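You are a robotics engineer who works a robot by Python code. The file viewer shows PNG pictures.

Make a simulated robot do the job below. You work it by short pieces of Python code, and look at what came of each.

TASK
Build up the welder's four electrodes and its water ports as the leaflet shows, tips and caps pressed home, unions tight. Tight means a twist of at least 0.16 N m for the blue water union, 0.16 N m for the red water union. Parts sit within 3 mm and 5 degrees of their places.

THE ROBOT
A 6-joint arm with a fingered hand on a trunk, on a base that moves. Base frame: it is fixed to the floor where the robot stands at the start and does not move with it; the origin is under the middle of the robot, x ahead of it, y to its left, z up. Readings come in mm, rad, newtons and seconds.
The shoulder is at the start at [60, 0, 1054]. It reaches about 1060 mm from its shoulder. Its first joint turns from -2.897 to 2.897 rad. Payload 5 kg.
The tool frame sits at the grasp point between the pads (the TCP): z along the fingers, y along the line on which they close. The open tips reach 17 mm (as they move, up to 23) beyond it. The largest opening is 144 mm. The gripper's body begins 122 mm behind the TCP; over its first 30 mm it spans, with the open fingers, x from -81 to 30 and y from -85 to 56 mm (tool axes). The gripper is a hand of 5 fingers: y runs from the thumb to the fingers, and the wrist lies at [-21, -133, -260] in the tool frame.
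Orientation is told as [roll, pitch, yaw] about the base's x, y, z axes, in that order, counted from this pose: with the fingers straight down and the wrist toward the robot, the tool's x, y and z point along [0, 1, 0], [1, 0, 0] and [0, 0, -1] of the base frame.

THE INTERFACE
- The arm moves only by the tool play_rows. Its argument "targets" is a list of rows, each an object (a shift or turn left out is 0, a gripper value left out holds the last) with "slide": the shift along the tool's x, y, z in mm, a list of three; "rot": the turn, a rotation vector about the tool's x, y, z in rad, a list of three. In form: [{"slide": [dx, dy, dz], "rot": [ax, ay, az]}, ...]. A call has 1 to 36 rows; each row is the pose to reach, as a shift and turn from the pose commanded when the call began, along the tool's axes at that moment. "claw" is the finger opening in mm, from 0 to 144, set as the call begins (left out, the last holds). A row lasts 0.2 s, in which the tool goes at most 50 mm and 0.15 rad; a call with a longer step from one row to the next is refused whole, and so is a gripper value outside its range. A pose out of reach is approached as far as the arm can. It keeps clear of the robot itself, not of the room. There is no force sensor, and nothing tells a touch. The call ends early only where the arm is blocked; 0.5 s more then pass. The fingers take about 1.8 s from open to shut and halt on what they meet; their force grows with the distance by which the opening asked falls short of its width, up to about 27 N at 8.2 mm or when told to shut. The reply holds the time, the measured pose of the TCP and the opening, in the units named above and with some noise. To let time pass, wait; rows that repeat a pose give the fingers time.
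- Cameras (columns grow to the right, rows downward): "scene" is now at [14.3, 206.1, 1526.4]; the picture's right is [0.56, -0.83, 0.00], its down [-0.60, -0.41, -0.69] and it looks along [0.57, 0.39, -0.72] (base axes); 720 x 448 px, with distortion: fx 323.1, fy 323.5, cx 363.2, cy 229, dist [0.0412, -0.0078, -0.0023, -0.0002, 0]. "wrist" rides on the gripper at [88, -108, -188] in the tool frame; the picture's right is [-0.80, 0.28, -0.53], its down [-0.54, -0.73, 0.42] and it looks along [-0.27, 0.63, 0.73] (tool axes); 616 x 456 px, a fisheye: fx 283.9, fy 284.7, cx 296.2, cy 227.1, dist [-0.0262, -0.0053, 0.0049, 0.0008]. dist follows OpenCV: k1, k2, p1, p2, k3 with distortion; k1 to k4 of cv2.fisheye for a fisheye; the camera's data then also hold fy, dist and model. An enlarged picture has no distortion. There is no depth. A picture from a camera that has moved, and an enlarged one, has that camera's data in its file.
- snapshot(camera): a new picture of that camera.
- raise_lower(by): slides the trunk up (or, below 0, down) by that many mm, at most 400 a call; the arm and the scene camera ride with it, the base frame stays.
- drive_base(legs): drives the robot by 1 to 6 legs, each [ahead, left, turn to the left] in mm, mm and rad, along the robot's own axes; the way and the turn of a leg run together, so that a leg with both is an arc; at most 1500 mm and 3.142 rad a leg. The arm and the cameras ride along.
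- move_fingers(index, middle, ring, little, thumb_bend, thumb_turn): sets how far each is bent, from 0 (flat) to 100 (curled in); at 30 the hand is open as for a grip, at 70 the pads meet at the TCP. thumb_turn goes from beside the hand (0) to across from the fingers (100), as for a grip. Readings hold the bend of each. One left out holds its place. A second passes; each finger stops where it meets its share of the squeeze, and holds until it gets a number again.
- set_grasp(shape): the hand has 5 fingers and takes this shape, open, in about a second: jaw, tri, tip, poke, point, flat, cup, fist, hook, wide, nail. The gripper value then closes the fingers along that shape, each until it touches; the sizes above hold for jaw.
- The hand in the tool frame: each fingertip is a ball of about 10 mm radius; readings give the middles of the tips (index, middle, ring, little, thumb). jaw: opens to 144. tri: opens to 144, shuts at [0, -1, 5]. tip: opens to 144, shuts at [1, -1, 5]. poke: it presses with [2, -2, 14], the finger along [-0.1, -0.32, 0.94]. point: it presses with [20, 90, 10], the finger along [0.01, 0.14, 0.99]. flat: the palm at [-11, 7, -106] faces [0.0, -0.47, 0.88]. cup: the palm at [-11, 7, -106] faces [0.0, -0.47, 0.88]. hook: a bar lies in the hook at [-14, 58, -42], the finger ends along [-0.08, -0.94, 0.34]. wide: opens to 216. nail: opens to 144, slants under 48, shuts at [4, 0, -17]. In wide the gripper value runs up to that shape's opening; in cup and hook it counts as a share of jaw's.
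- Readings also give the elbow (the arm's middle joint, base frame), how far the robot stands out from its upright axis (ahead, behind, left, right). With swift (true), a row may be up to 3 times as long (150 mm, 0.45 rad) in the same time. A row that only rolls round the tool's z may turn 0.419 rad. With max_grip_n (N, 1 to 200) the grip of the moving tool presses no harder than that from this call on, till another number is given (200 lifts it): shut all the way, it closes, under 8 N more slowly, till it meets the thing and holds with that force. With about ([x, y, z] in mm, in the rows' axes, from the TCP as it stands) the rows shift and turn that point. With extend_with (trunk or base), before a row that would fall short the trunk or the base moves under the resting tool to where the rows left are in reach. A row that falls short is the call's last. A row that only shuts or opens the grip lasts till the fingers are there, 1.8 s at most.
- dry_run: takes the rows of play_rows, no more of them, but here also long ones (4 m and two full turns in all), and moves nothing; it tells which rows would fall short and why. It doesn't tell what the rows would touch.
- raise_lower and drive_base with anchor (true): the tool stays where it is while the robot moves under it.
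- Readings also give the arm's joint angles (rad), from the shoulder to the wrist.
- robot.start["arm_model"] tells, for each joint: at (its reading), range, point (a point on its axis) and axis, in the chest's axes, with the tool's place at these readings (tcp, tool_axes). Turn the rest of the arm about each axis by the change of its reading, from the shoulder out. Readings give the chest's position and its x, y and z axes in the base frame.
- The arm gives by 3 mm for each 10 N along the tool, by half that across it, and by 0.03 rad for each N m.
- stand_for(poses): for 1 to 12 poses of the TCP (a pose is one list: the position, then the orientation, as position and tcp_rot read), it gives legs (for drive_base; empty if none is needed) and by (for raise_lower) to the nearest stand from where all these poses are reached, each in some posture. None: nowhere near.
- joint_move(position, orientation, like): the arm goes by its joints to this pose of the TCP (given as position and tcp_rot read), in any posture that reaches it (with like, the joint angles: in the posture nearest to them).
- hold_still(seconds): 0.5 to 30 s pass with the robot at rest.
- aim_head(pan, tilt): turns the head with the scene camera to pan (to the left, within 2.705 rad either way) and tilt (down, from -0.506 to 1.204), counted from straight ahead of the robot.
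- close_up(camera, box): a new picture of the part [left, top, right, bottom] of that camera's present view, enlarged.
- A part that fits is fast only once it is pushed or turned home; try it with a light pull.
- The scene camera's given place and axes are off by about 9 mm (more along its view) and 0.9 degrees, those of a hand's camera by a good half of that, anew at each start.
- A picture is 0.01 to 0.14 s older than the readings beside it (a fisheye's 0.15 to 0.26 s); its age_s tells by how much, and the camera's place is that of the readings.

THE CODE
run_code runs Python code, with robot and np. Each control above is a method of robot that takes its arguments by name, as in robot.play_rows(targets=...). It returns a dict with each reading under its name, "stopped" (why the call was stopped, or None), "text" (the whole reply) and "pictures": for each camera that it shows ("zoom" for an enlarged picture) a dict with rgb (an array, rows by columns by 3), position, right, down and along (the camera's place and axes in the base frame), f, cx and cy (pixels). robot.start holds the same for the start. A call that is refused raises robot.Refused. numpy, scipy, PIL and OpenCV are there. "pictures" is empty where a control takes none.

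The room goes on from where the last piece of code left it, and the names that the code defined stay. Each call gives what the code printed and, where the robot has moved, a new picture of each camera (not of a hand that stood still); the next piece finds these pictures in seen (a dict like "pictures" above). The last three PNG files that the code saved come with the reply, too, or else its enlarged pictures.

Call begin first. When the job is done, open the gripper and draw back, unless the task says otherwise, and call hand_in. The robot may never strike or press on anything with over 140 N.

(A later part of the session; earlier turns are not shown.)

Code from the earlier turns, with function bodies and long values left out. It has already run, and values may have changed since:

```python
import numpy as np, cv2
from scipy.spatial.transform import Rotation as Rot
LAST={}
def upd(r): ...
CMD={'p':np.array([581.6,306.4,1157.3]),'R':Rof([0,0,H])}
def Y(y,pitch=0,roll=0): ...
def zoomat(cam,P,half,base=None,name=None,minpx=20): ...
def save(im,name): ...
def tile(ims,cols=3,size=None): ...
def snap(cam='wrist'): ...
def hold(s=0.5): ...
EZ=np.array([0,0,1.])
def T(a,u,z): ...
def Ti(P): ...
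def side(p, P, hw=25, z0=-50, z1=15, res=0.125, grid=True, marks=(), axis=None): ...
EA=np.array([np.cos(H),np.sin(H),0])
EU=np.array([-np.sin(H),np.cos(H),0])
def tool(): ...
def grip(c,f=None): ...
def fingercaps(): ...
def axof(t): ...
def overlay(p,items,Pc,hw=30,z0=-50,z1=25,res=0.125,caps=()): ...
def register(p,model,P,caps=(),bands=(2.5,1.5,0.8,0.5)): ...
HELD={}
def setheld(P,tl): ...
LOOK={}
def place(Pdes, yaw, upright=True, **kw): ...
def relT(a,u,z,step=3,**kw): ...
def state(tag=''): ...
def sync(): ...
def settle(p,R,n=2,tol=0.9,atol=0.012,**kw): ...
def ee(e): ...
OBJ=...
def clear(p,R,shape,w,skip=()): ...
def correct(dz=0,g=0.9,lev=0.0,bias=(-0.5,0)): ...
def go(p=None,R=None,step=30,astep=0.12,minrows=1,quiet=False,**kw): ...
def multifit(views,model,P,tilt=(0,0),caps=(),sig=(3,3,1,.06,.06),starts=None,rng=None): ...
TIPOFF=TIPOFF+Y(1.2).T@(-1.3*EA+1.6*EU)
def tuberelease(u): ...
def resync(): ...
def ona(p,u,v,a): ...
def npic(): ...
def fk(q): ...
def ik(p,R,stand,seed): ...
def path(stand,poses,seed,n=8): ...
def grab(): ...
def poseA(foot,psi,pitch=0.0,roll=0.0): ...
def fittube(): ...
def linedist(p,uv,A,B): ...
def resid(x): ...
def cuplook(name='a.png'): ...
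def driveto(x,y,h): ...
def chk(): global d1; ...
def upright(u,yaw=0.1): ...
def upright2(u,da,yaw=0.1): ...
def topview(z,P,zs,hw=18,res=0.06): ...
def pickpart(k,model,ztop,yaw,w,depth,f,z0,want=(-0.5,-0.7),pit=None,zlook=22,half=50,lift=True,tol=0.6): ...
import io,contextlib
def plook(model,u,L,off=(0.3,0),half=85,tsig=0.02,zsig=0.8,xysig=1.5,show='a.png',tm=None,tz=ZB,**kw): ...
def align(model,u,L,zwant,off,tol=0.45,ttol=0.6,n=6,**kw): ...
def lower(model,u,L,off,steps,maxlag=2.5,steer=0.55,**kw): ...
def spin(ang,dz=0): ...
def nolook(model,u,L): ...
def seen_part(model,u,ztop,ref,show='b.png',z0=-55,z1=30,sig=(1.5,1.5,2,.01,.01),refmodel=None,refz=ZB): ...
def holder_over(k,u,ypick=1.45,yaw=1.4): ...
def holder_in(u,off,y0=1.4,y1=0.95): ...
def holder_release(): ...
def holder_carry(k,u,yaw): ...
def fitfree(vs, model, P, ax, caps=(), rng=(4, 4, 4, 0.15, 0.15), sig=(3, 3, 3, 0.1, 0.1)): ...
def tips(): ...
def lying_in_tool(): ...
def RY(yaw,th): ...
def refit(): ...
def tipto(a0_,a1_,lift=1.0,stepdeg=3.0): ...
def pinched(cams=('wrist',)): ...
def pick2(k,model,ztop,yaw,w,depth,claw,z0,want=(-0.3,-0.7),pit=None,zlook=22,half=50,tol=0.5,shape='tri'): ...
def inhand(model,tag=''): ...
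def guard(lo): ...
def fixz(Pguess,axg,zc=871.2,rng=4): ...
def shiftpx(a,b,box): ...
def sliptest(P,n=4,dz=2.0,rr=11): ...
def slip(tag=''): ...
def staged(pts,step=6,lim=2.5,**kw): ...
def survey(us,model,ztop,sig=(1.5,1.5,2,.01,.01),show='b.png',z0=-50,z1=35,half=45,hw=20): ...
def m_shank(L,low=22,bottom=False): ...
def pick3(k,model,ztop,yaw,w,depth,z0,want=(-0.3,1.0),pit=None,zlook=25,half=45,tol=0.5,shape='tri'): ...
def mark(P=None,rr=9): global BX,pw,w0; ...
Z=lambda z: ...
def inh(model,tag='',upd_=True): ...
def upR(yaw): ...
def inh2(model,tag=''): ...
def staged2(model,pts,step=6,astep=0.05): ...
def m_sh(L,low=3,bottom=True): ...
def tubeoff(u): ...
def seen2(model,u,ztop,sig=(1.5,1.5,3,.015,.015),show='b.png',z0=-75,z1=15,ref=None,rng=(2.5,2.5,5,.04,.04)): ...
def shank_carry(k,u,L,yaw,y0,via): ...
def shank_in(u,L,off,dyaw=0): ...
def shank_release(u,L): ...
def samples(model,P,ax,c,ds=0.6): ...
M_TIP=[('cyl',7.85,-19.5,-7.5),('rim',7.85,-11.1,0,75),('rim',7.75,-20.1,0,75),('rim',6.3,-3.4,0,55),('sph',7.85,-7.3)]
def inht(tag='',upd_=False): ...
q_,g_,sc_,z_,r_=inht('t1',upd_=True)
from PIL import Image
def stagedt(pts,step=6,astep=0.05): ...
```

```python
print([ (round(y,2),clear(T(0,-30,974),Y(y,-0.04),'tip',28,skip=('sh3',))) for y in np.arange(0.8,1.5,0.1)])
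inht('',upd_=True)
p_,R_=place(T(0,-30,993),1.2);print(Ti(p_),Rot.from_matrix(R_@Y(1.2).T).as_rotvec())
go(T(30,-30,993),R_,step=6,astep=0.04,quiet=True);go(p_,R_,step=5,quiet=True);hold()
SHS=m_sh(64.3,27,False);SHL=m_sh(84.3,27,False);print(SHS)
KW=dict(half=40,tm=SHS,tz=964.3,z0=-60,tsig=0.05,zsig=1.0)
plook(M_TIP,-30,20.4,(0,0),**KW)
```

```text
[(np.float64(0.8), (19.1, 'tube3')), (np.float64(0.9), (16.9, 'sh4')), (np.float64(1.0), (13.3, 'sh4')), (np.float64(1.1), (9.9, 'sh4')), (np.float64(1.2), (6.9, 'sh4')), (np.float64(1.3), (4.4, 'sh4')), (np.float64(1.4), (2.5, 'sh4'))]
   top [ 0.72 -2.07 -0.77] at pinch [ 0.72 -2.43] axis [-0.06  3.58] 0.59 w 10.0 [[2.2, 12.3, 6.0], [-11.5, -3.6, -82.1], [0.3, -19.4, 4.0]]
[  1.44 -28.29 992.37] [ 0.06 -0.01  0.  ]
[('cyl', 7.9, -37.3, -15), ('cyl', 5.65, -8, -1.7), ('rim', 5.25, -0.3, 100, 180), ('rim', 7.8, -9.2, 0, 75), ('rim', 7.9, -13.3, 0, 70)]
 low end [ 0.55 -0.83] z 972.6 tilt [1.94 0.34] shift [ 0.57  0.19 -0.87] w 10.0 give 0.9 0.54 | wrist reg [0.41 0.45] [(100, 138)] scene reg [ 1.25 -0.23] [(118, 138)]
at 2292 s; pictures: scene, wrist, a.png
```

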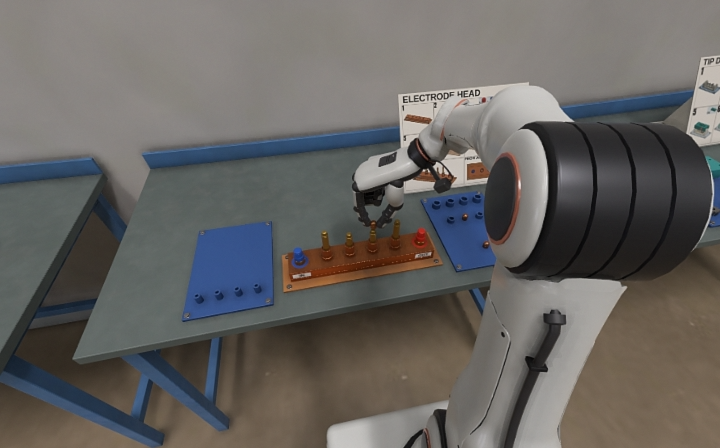

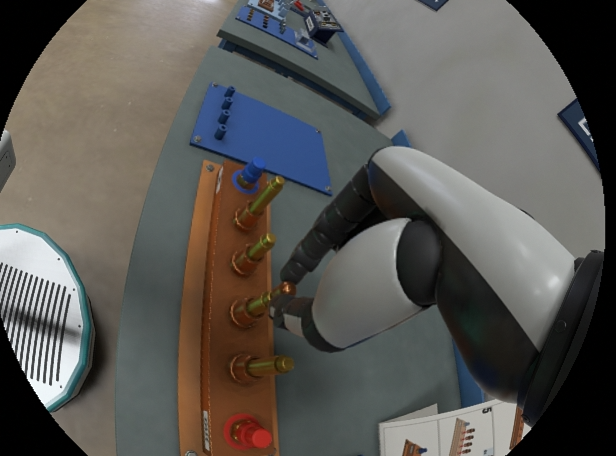

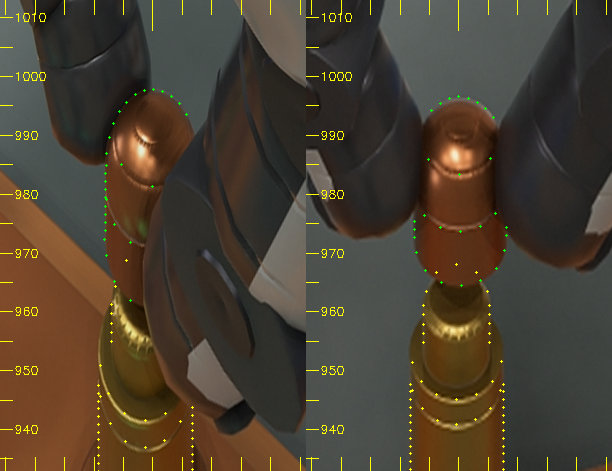

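```python
def tview(fn='a.png',res=0.085,hw=17,z0=-50,z1=10,u=None,tm=None,tz=None):
    items=[(M_TIP,LOOK['P'],LOOK['tl'],(0,255,0))]+([(tm,T(0,u,tz),(0,0),(255,255,0))] if tm else [])
    save(tile([overlay(z,items,LOOK['P'],hw=hw,z0=z0,z1=z1,res=res,caps=fingercaps()) for z in LOOK['vs']]),fn)
spin(-0.08);hold()
print(clear(CMD['p']-EZ*18,CMD['R'],'tip',26,skip=('sh3',)))
KW=dict(half=34,tm=SHS,tz=964.3,z0=-60,tsig=0.05,zsig=1.0,show=None)
for i in range(3):
    plook(M_TIP,-30,20.4,(0,0),**KW);hold()
tview(u=-30,tm=SHS,tz=964.3)
```

```text
(10.0, 'sh4')
 low end [ 0.41 -1.4 ] z 972.5 tilt [ 1.87 -0.11] shift [-0.08  0.07 -0.38] w 9.9 give 1.1 0.58 | wrist reg [ 0.34 -0.04] [(102, 138)] scene reg [ 1.27 -0.27] [(118, 138)]
 low end [ 0.44 -1.36] z 973.4 tilt [ 0.03 -1.19] shift [-0.61 -0.34  0.91] w 9.8 give 1.1 0.54 | wrist reg [ 0.09 -0.19] [(95, 138)] scene reg [ 0.46 -0.06] [(116, 138)]
 low end [ 0.41 -1.29] z 972.4 tilt [ 1.69 -0.71] shift [ 0.55  0.23 -1.07] w 8.8 give 1.2 0.54 | wrist reg [0.32 0. ] [(101, 138)] scene reg [ 1.27 -0.25] [(116, 138)]
at 2295 s; pictures: scene, wrist, a.png
```

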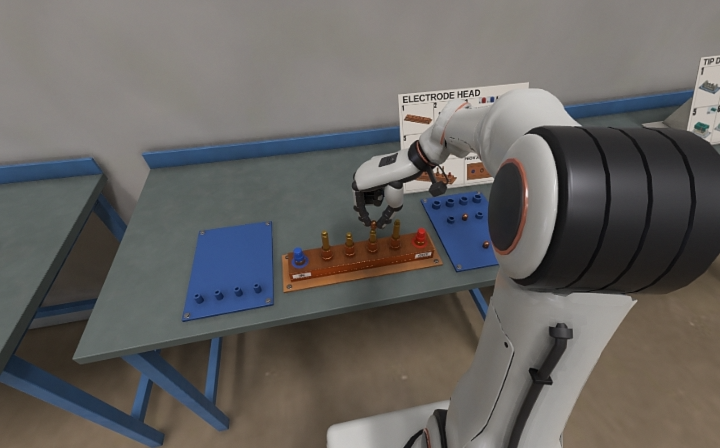

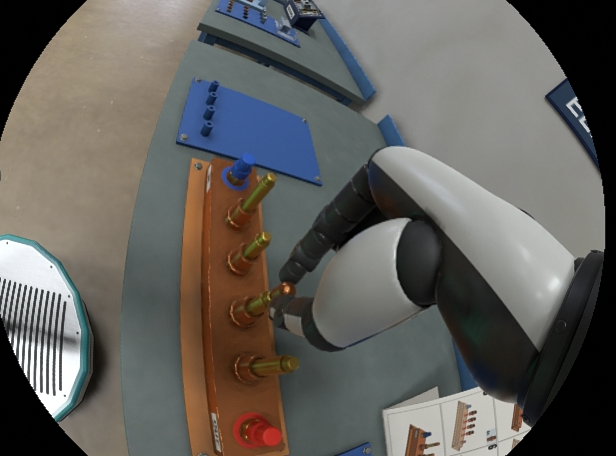

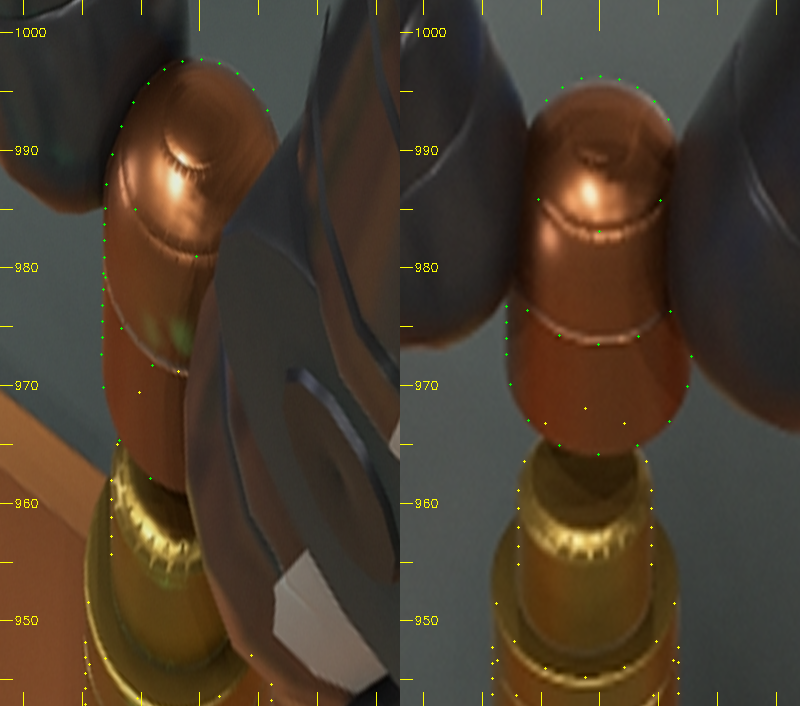

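```python
def plookn(u,n=2,**kw):
    Ps=[];ts=[];es=[];Bs=[]
    for i in range(n):
        with contextlib.redirect_stdout(io.StringIO()):
            plook(M_TIP,u,20.4,(0,0),**kw)
        Ps.append(LOOK['P']);ts.append(LOOK['tl']);es.append(LOOK['e']);Bs.append(LOOK['B'])
    LOOK.update(P=np.mean(Ps,0),tl=np.mean(ts,0),e=np.mean(es,0),B=np.mean(Bs,0));setheld(LOOK['P'],LOOK['tl'])
    print(' low end',ee(LOOK['e'])[:2],'z',round(LOOK['B'][2],1),'tilt',np.degrees(LOOK['tl']),'sd',np.degrees(np.std(ts,0)),'w',LAST['width'],'give',round(LOOK['give'],1),LOOK['score'],'inhand',HELD['p'])
    return ee(LOOK['e'])[:2]
plookn(-30,3,**KW)
correct(-3,g=0.9,lev=0.7,bias=(0,0));plookn(-30,3,**KW)
correct(-2.5,g=0.8);plookn(-30,3,**KW)
tview(u=-30,tm=SHS,tz=964.3)
```

```text
low end [ 0.42 -1.26] z 972.6 tilt [ 1.99 -0.46] sd [0.3  0.68] w 8.8 give 1.1 0.52 inhand [ 0.31 -1.7   0.38]
 low end [ 0.16 -0.93] z 969.8 tilt [ 0.31 -0.23] sd [0.44 0.26] w 10.2 give 0.5 0.55 inhand [ 1.5  -2.85 -0.54]
 low end [ 1.03 -0.32] z 967.0 tilt [0.39 0.06] sd [0.13 0.24] w 10.2 give 0.6 0.55 inhand [ 0.3  -3.18 -0.1 ]
at 2297 s; pictures: scene, wrist, a.png
```

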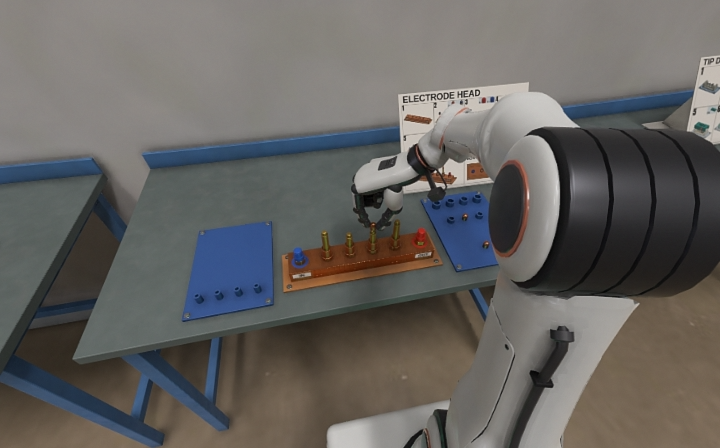

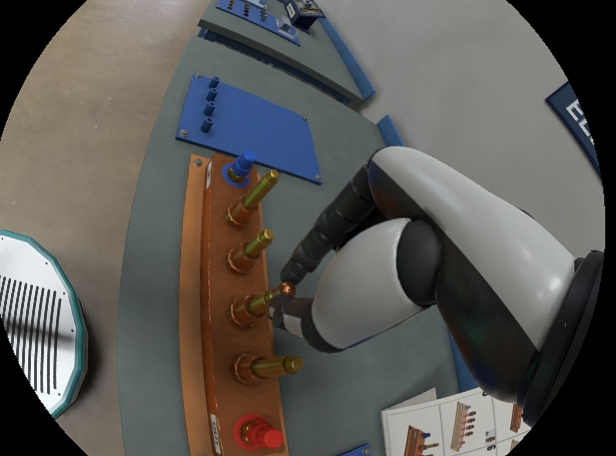

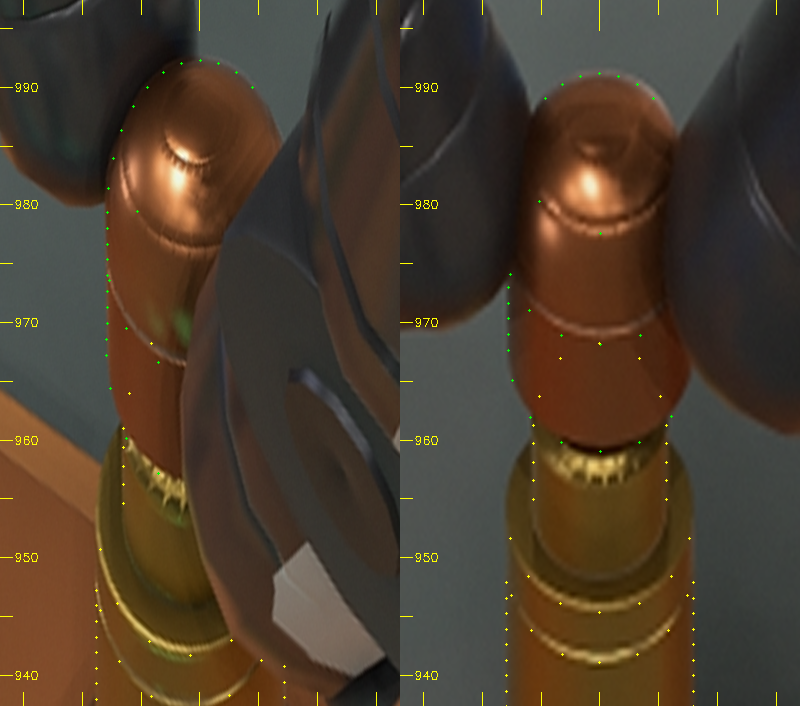

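```python
correct(-1.0,g=0.85);d_=plookn(-30,2,**KW)
for i in range(2):
    if np.hypot(*d_)<0.4: break
    correct(0,g=0.8);d_=plookn(-30,2,**KW)
tview(u=-30,tm=SHS,tz=964.3)
```

```text
low end [0.16 0.35] z 966.8 tilt [-0.72 -0.95] sd [0.39 0.15] w 9.4 give 0.8 0.53 inhand [ 1.07 -3.7  -0.77]
at 2298 s; pictures: scene, wrist, a.png
```

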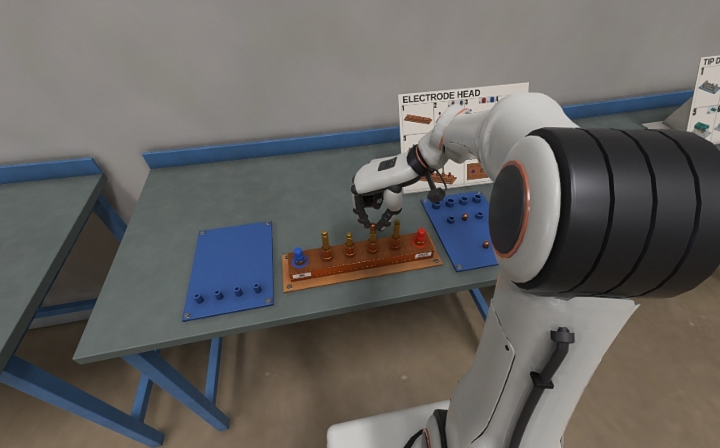

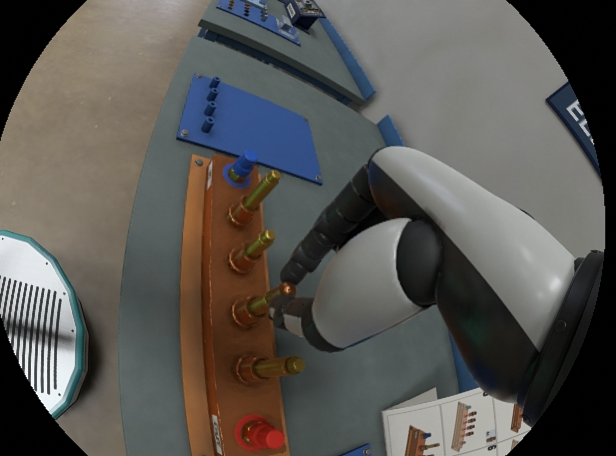

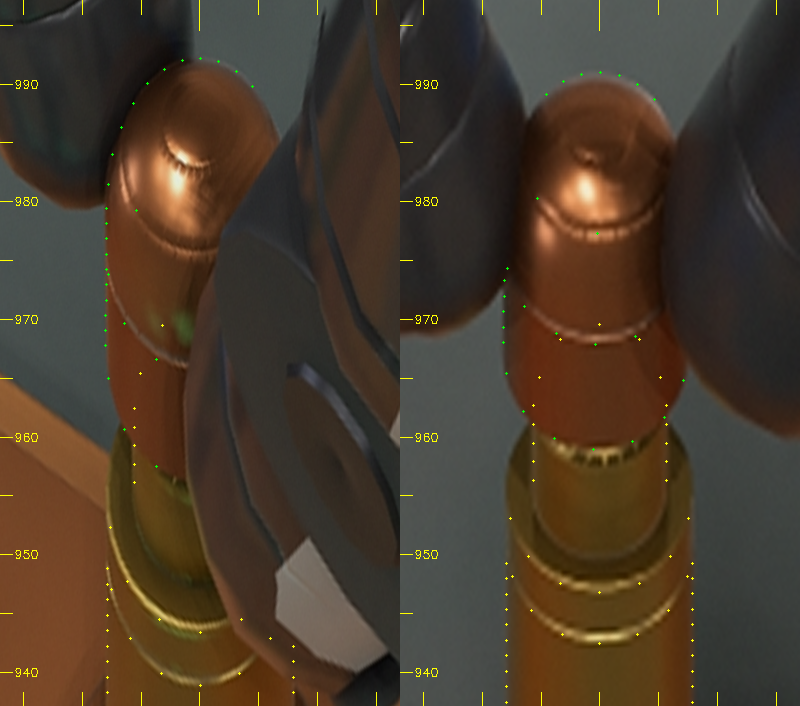

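```python
def lowert(u,steps,steer=0.5,maxlag=1.8,maxtilt=4,**kw):
    z0=LOOK['B'][2];tot=0
    for dz in steps:
        e=np.clip(ee(LOOK['e'])[:2],-1.0,1.0)*steer
        relT(-e[0],-e[1],dz,step=1.0);hold();tot+=dz
        plookn(u,1,**kw);lag=LOOK['B'][2]-z0-tot
        print('      lag',round(lag,1),tips())
        if lag>maxlag or LOOK['score']<0.35 or np.degrees(np.linalg.norm(LOOK['tl']))>maxtilt: return False
    return True
print(lowert(-30,(-2,-2,-2),**KW))
tview(u=-30,tm=SHS,tz=964.3)
```

```text
low end [0.02 1.58] z 965.2 tilt [-2.07 -1.14] sd [0. 0.] w 9.4 give 0.7 0.49 inhand [ 1.31 -3.62 -1.27]
      lag 0.4 [[0.7, 12.1, 5.7], [-11.5, -3.6, -82.1], [0.4, -18.5, 4.2]]
 low end [0.06 0.36] z 962.5 tilt [-1.63 -1.39] sd [0. 0.] w 9.4 give 0.3 0.49 inhand [ 1.15 -4.12 -0.97]
      lag -0.2 [[1.4, 12.5, 6.3], [-11.5, -3.6, -82.1], [0.4, -18.5, 4.2]]
 low end [-0.16  0.11] z 961.1 tilt [-1.61  0.24] sd [0. 0.] w 9.4 give 1.2 0.47 inhand [ 1.   -2.11 -0.55]
      lag 0.4 [[0.8, 12.8, 6.0], [-11.5, -3.6, -82.1], [0.4, -18.5, 4.2]]
True
at 2303 s; pictures: scene, wrist, a.png
```

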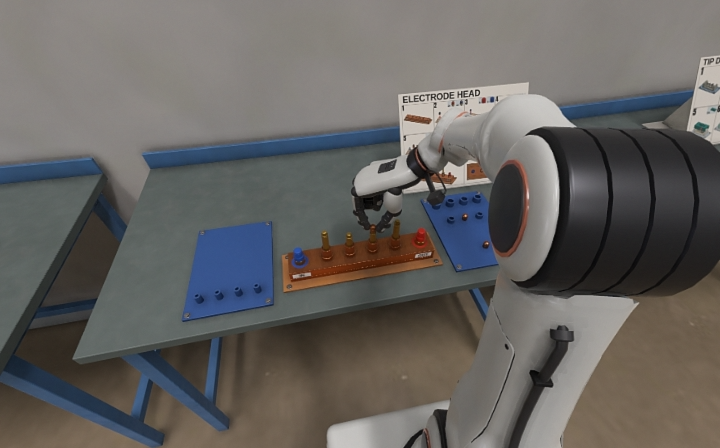

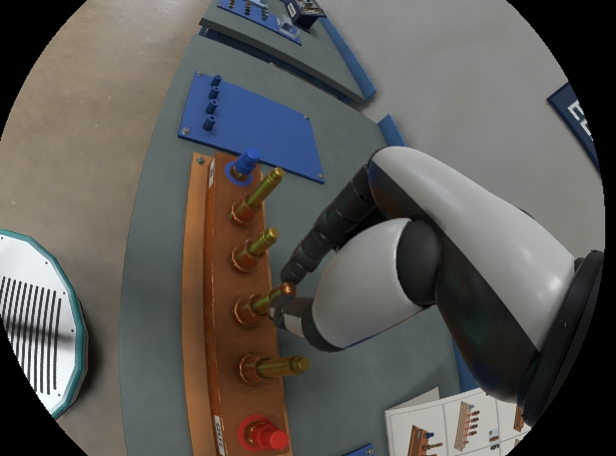

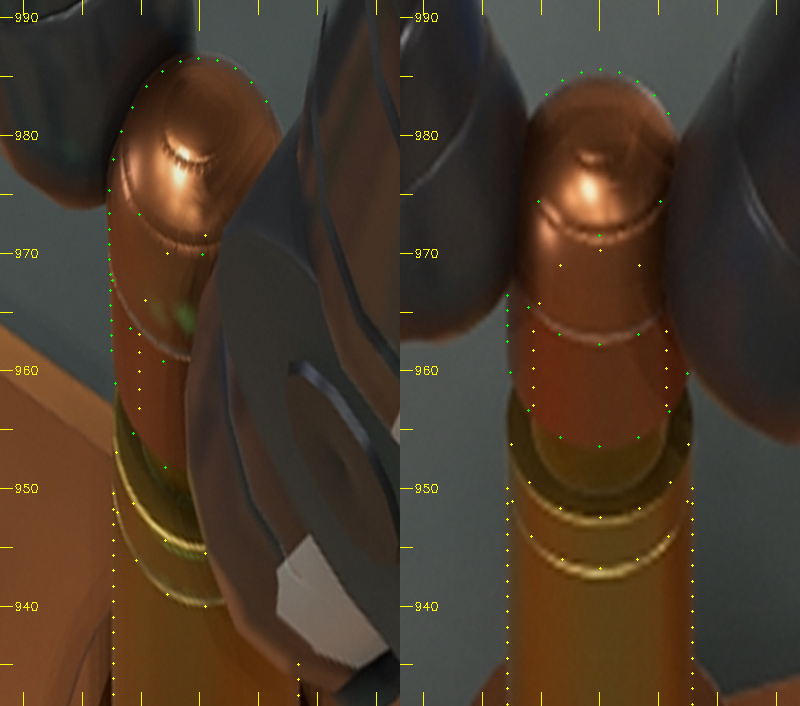

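```python
print(lowert(-30,(-1.5,-1.5,-1.5,-1.5),steer=0.3,maxlag=1.6,**KW))
tview(u=-30,tm=SHS,tz=964.3)
```

```text
low end [-0.19  0.01] z 961.5 tilt [-3.75 -0.56] sd [0. 0.] w 9.4 give 1.7 0.5 inhand [ 1.32 -3.02 -2.03]
      lag 1.9 [[1.0, 13.0, 6.4], [-11.5, -3.6, -82.1], [0.4, -18.5, 4.2]]
False
at 2304 s; pictures: scene, wrist, a.png
```

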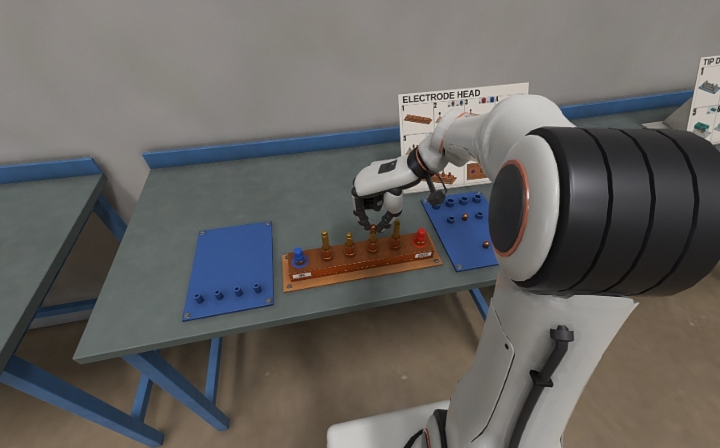

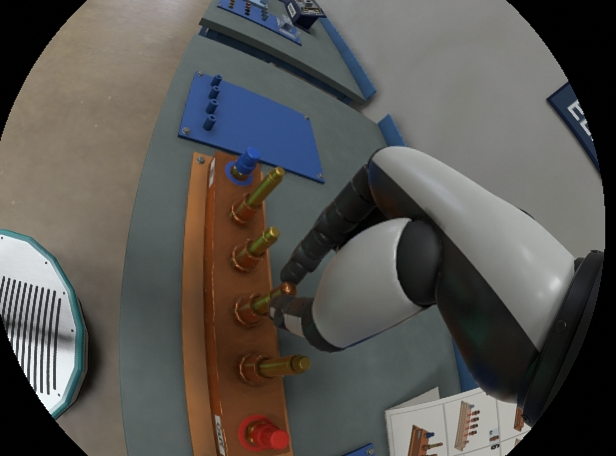

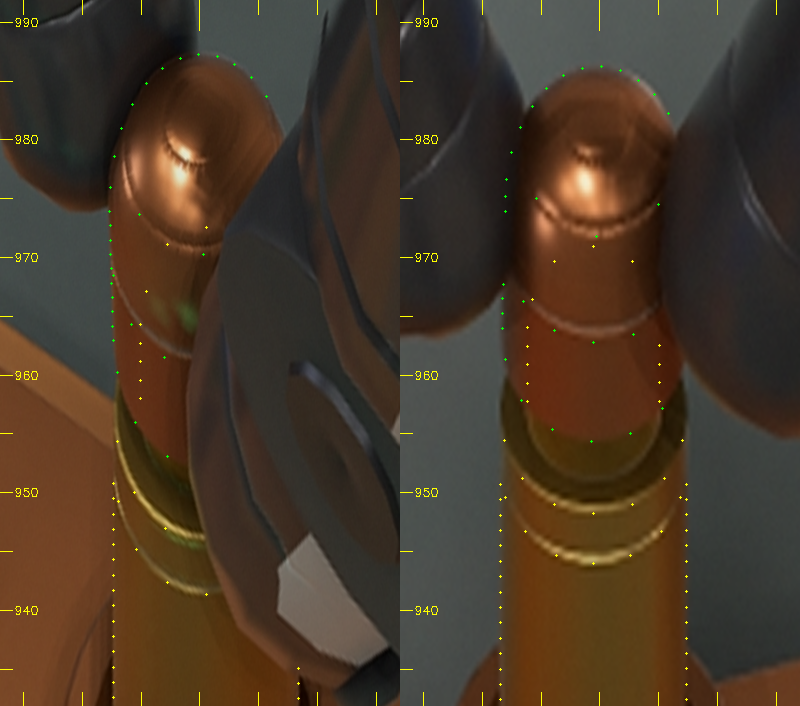

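```python
grip(26,7);hold(0.5)
def seent(u,tm,tz,zt,n=2,fn='a.png',sig=(1.0,1.0,2,.05,.05)):
    caps=fingercaps();Ps=[];ts=[]
    for i in range(n):
        vs=[];hc=[(T(0,u,zt-20.4),T(0,u,zt-6),8.3)]
        for cam in ('wrist','scene'):
            z=zoomat(cam,T(0,u,zt-18),34);z,d,info=register(z,tm,T(0,u,tz),caps+hc);vs.append(z)
        P,tl,info=multifit(vs,M_TIP,T(0,u,zt),(0,0),caps=caps,sig=sig);B=P-axof(tl)*20.4
        print(' seen top',Ti(P),'low',Ti(B),'tilt',np.degrees(tl),info);Ps.append(P);ts.append(tl)
    LOOK.update(P=np.mean(Ps,0),tl=np.mean(ts,0),vs=vs)
    if fn: tview(fn,u=u,tm=tm,tz=tz)
    return LOOK['P'],LOOK['tl']
seent(-30,SHS,964.3,981.5,n=3)
```

```text
grip 26.0 [61.0, 93.0, 95.0, 96.0, 62.0, 100.0] [[0.0, 24.1, 5.5], [-12.2, -6.3, -66.0], [-0.2, -23.7, 3.9]] None
 seen top [ -0.99 -29.94 981.12] low [ -0.3  -29.95 960.73] tilt [-1.95  0.02] [(91, 113), (95, 113), np.float64(0.58)]
 seen top [ -0.98 -29.96 981.11] low [ -0.3  -29.93 960.72] tilt [-1.91 -0.09] [(91, 113), (95, 113), np.float64(0.58)]
 seen top [ -0.97 -29.94 981.09] low [ -0.29 -29.94 960.71] tilt [-1.92 -0.  ] [(92, 113), (94, 113), np.float64(0.58)]
at 2306 s; pictures: scene, wrist, a.png
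```

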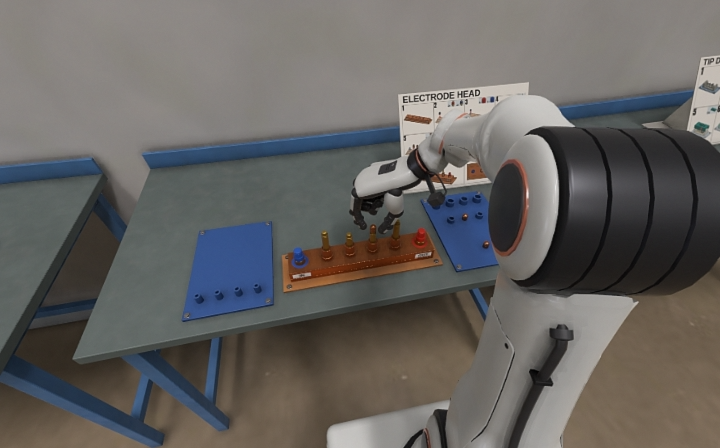

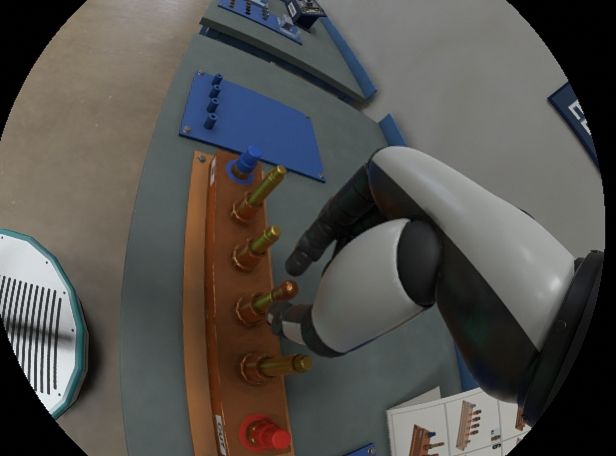

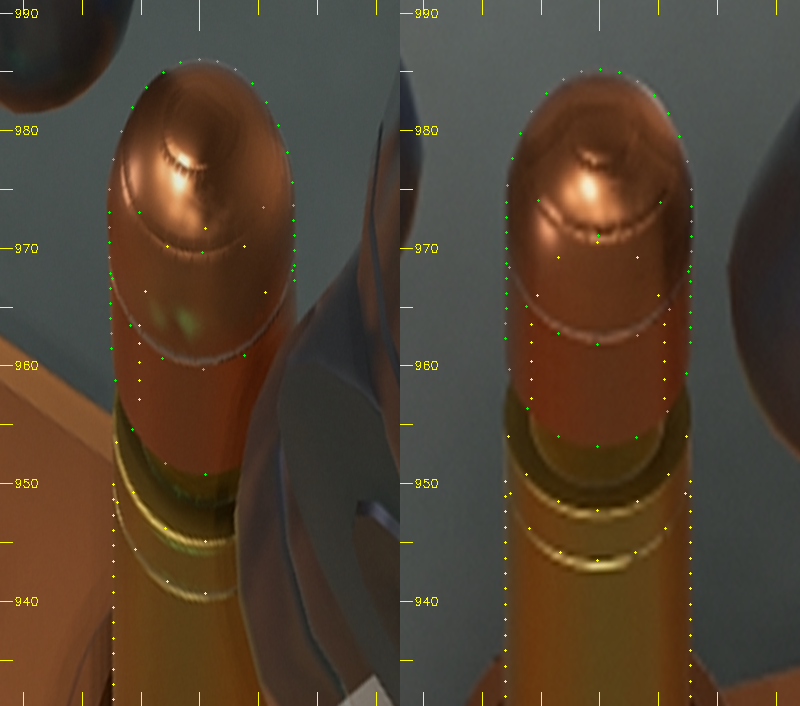

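```python
OBJ['tip3']=[0,-30,8,981]
relT(0,0,55,step=8);hold();sync()
upd(robot.set_grasp(shape='poke'));go(None,None,quiet=True,max_grip_n=200);hold(1.0);sync()
print(LAST['fingertips'],LAST['bend'],LAST['width'],TIPOFF)
state()
```

```text
[[2.4, -1.1, 4.2], [-13.3, -5.2, -67.0], [-34.1, -9.7, -78.1], [-52.5, -11.8, -86.4], [8.8, -5.2, -58.5]] [71.0, 93.0, 95.0, 96.0, 100.0, 100.0] 0.0 [ 4.39  0.02 16.5 ]
 cmd [   2.04  -28.79 1033.64] tool [   2.04  -28.79 1033.64] rot err [ 2.57  3.14 -4.95] w 0.0 [[2.4, -1.1, 4.2], [-13.3, -5.2, -67.0], [8.8, -5.2, -58.5]]
at 2312 s; pictures: scene, wrist
```

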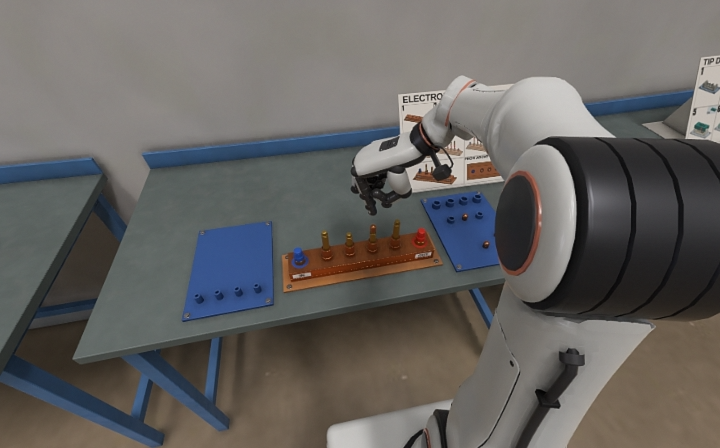

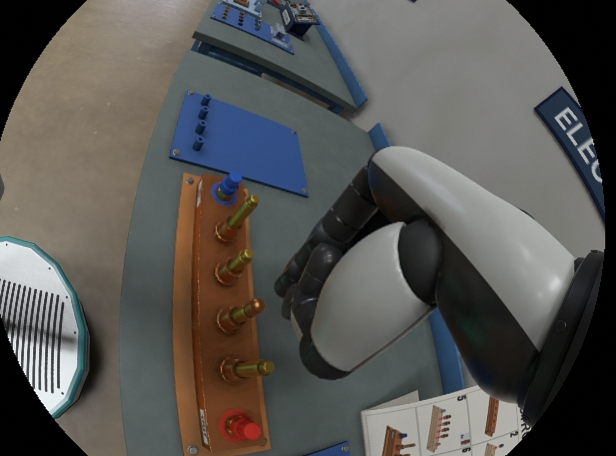

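```python
def ftip(n=3):
    L=[]
    for i in range(n):
        hold();tp_,tR=tool();L.append(tp_+tR@np.array(LAST['fingertips'][0]))
    return np.mean(L,0)
def pokeview(P,fn='a.png',res=0.11):
    tp_,tR=tool();c=tp_+tR@np.array(LAST['fingertips'][0]);ims=[]
    for cam in ('wrist','scene'):
        z=zoomat(cam,P,40);im,e=side(z,P,22,-40,30,res)
        # ball centre on this plane
        d=c-z['position'];n_=np.cross(e,EZ);s=((P-z['position'])@n_)/(d@n_);X=z['position']+s*d-P
        cv2.circle(im,(int((X@e+22)/res),int((30-X[2])/res)),int(10*s/res),(0,255,0),1)
        ims.append(im)
    save(tile(ims),fn)
PT=T(-0.5,-30,981.1);RP=Y(1.25,0)
settle(PT+EZ*13-RP@np.array([2.4,-1.1,4.2]),RP,n=2,step=10)
print(Ti(ftip()));pokeview(PT)
```

```text
settled 2 [  2.72 -30.74 997.76] err [-0.79  0.88  0.54] [-0.46 -1.35  1.16] w 0.0
[  0.1  -31.03 993.62]
at 2317 s; pictures: scene, wrist, a.png
```

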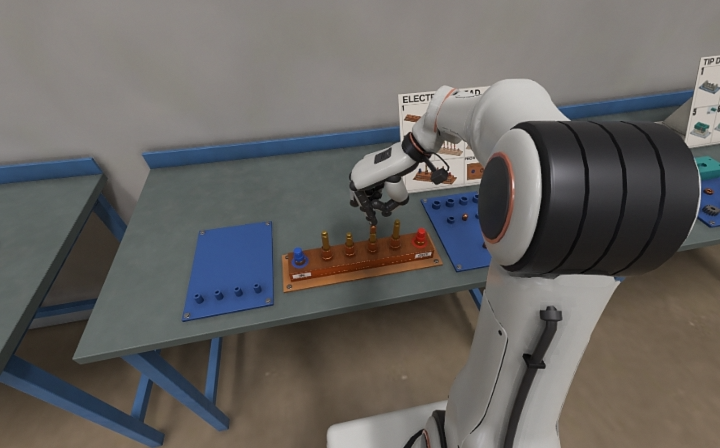

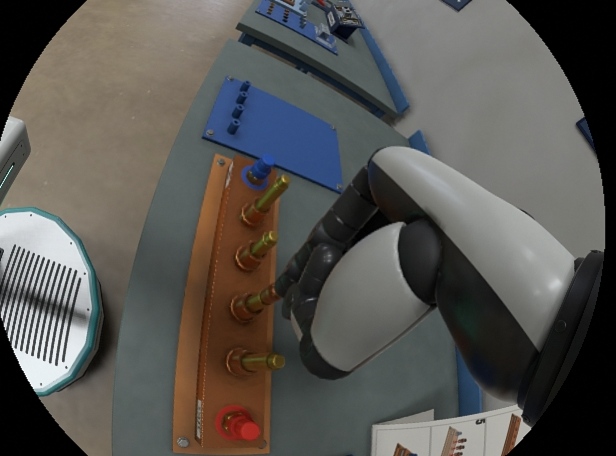

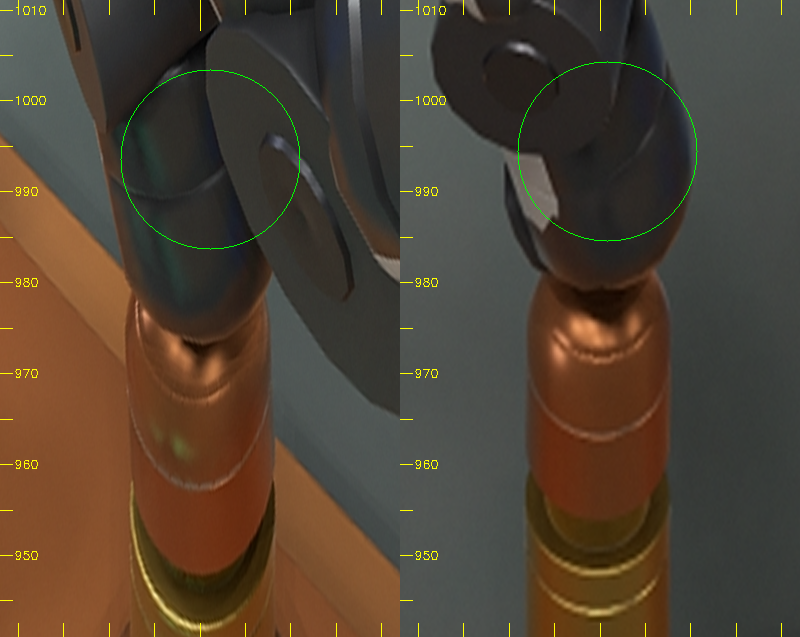

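```python
def pressteps(P,steps,ims=None,maxgive=11):
    ims=[] if ims is None else ims
    for s in steps:
        relT(0,0,-s,step=1.5);hold();tp_,tR=tool();gv=tp_[2]-CMD['p'][2]
        print('  cmd z',round(CMD['p'][2],1),'give',round(gv,1),'ball at',Ti(tp_+tR@np.array(LAST['fingertips'][0])),LAST['fingertips'][0],LAST['bend'][0])
        ims.append(side(zoomat('scene',P-EZ*10,35),P,13,-45,15,0.11)[0])
        if gv>maxgive: break
    return ims
relT(-0.3,0.5,0);hold()
ims_=pressteps(PT,(2,3,3,3));save(tile(ims_),'a.png')
```

```text
cmd z 996.0 give 0.1 ball at [  0.24 -30.11 991.98] [2.4, -1.1, 4.2] 71.0
  cmd z 993.0 give 2.9 ball at [  0.84 -29.33 990.97] [2.7, 1.1, 5.0] 71.0
  cmd z 990.0 give 4.2 ball at [  0.11 -27.45 989.01] [2.9, 1.4, 5.2] 71.0
  cmd z 987.0 give 5.7 ball at [  0.4  -25.35 988.21] [3.2, 1.7, 4.5] 71.0
at 2323 s; pictures: scene, wrist, a.png
```

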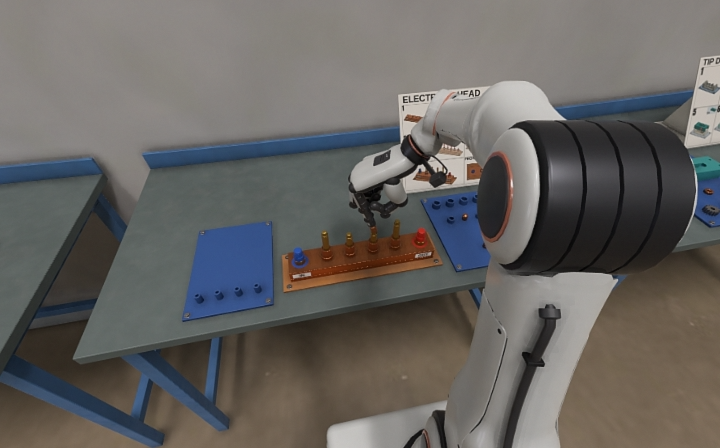

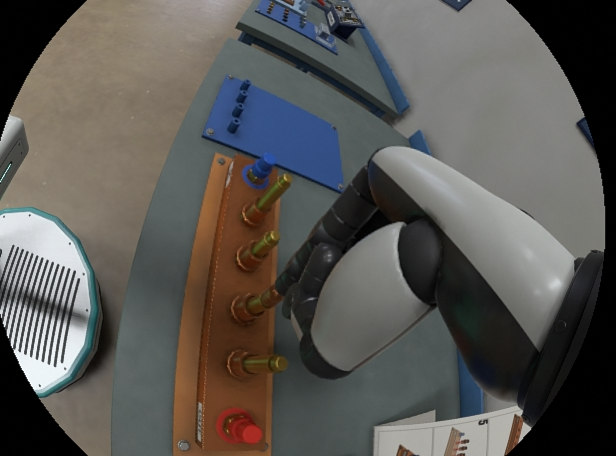

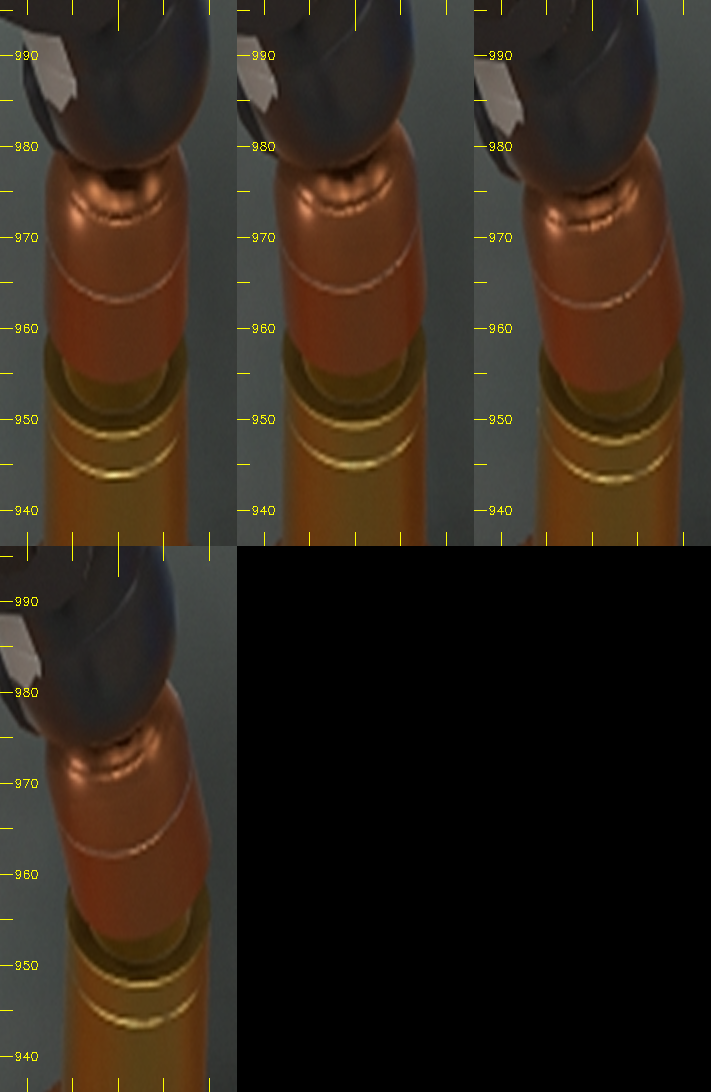

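```python
tp_,tR=tool();print('rot err',Rot.from_matrix(tR@CMD['R'].T).as_rotvec()@np.array([EA,EU,EZ]).T,'tcp',Ti(tp_),'cmd',Ti(CMD['p']))
relT(0,0,9,step=1.5);hold();print(Ti(ftip(1)))
relT(0,0,12,step=3);hold()
seent(-30,SHS,964.3,981,n=2,sig=(2,2,2,.12,.12))
```

```text
rot err [ 0.01  0.   -0.  ] tcp [  2.89 -28.   992.7 ] cmd [  2.12 -29.73 987.03]
[  0.01 -28.8  992.33]
 seen top [  0.06 -26.09 979.56] low [  0.11 -29.78 959.5 ] tilt [-0.16 10.55] [(75, 113), (73, 113), np.float64(0.37)]
 seen top [  0.05 -26.05 979.58] low [  0.11 -29.78 959.53] tilt [-0.19 10.66] [(75, 113), (76, 113), np.float64(0.38)]
at 2328 s; pictures: scene, wrist, a.png
```

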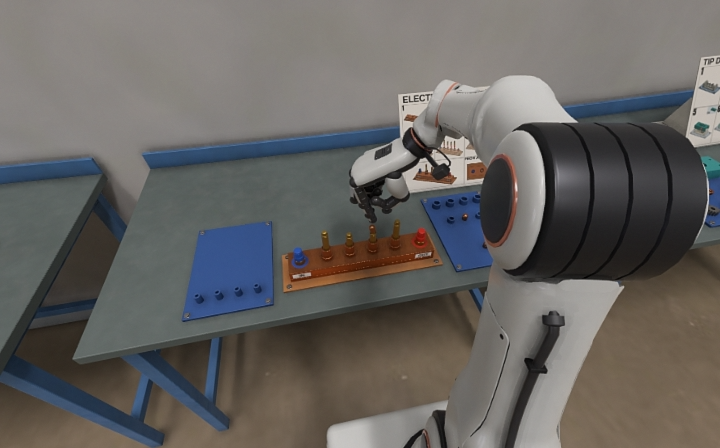

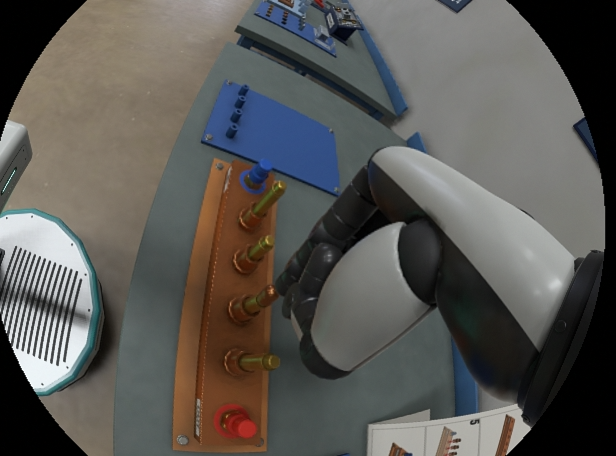

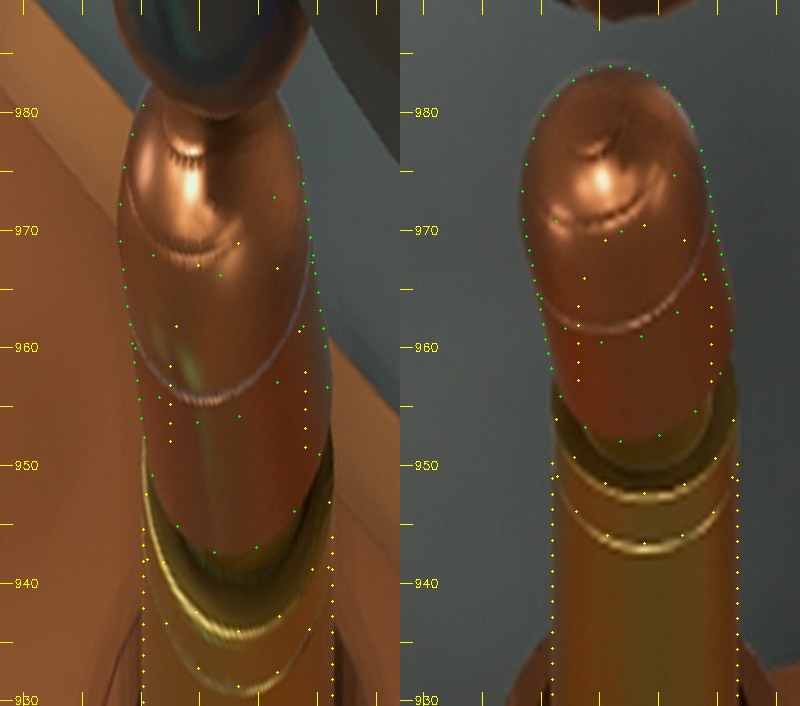

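```python
M_TIPB=[('cyl',7.85,-1.1,10.9),('rim',7.85,7.3,0,75),('rim',7.75,-1.7,0,75)]
TT={}
def tiptilt(u,tm,tz,show=True,res=0.11):
    caps=fingercaps()[:1];vs=[];zh=TT.get('z',tz-2)
    hc=[(T(0,u,zh-2),T(0,u,zh+12),8.3)]
    for cam in ('wrist','scene'):
        z=zoomat(cam,T(0,u,tz+2),36);z,d,info=register(z,tm,T(0,u,tz),caps+hc);vs.append(z)
    P,tl,info=multifit(vs,M_TIPB,T(0,u,zh),TT.get('tl',(0,0)),caps=[],sig=(0.4,0.4,2.5,.12,.12))
    TT.update(z=P[2],tl=tl,vs=vs,P=P)
    tp_,tR=tool();gv=tp_[2]-CMD['p'][2];TT['give']=gv
    print('  low z',round(P[2]-2,1),'gap',round(P[2]-2-(tz-9.2),1),'off',Ti(P)[:2]-[0,u],'tilt',np.degrees(tl),round(float(info[-1]),2),'| give',round(gv,1),'cmd',Ti(CMD['p']),'ball',Ti(tp_+tR@np.array(LAST['fingertips'][0])),LAST['fingertips'][0])
    TT['ims']=[overlay(z,[(M_TIPB,P,tl,(0,255,0))],T(0,u,tz),hw=15,z0=-27,z1=40,res=res,caps=[]) for z in vs]
    if show: save(tile(TT['ims']),'a.png')
    return np.degrees(tl)
TT.update(z=961.5,tl=(0,0.18))
relT(0,3.0,-9,step=3);hold()
tiptilt(-30,SHS,964.3)
```

```text
  low z 959.6 gap 4.5 off [-0.16  0.25] tilt [ 4.54 14.98] 0.54 | give 1.0 cmd [  2.12 -26.73 999.03] ball [ -0.41 -25.86 995.1 ] [3.0, 0.8, 4.9]
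at 2329 s; pictures: scene, wrist, a.png
```

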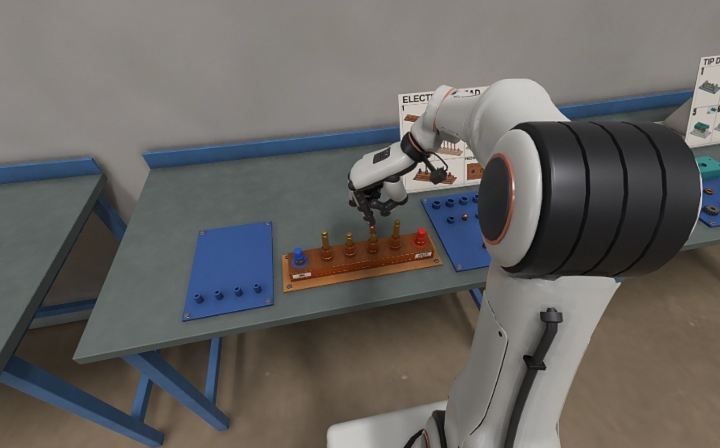

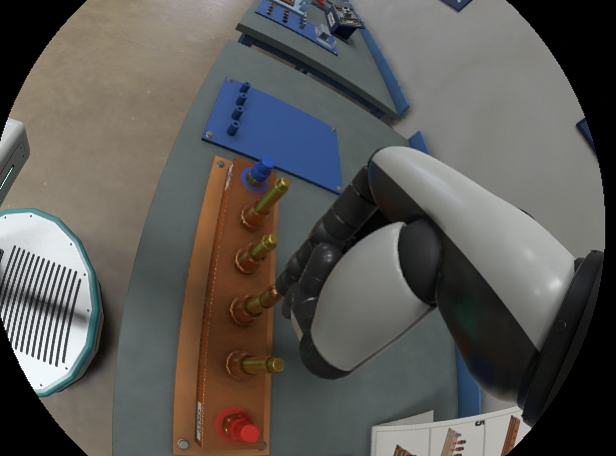

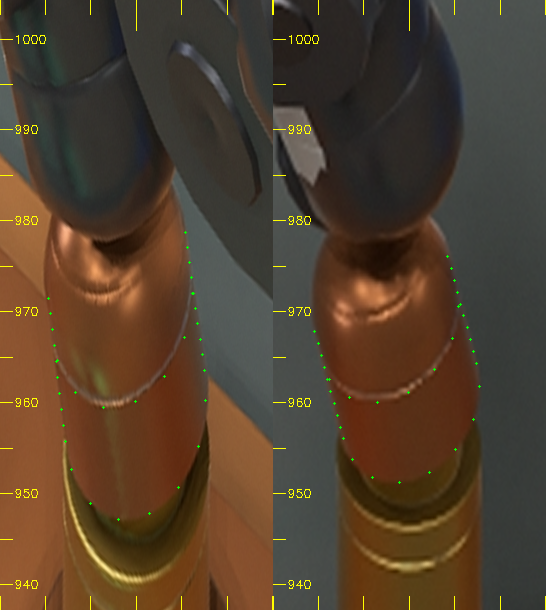

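```python
relT(1.0,2.5,-2.5,step=1.5);hold();tiptilt(-30,SHS,964.3);A=list(TT['ims'])
relT(0,0,-2,step=1);hold();tiptilt(-30,SHS,964.3)
relT(0,0,-1.5,step=1);hold();tiptilt(-30,SHS,964.3);A+=TT['ims']
save(np.hstack(A),'a.png')
```

```text
low z 959.8 gap 4.7 off [-0.07  0.19] tilt [ 5.63 16.7 ] 0.53 | give 0.2 cmd [  3.12 -24.23 996.53] ball [  1.64 -23.54 991.8 ] [3.0, 0.8, 4.9]
  low z 959.7 gap 4.6 off [-0.24  0.21] tilt [ 4.67 15.52] 0.53 | give 1.0 cmd [  3.12 -24.23 994.53] ball [  0.59 -23.44 990.64] [3.0, 0.8, 4.9]
  low z 957.3 gap 2.2 off [-1.07 -0.56] tilt [ 3.45 14.42] 0.42 | give 0.7 cmd [  3.12 -24.23 993.03] ball [ -0.67 -25.73 989.46] [3.2, -1.6, 4.3]
at 2333 s; pictures: scene, wrist, a.png
```

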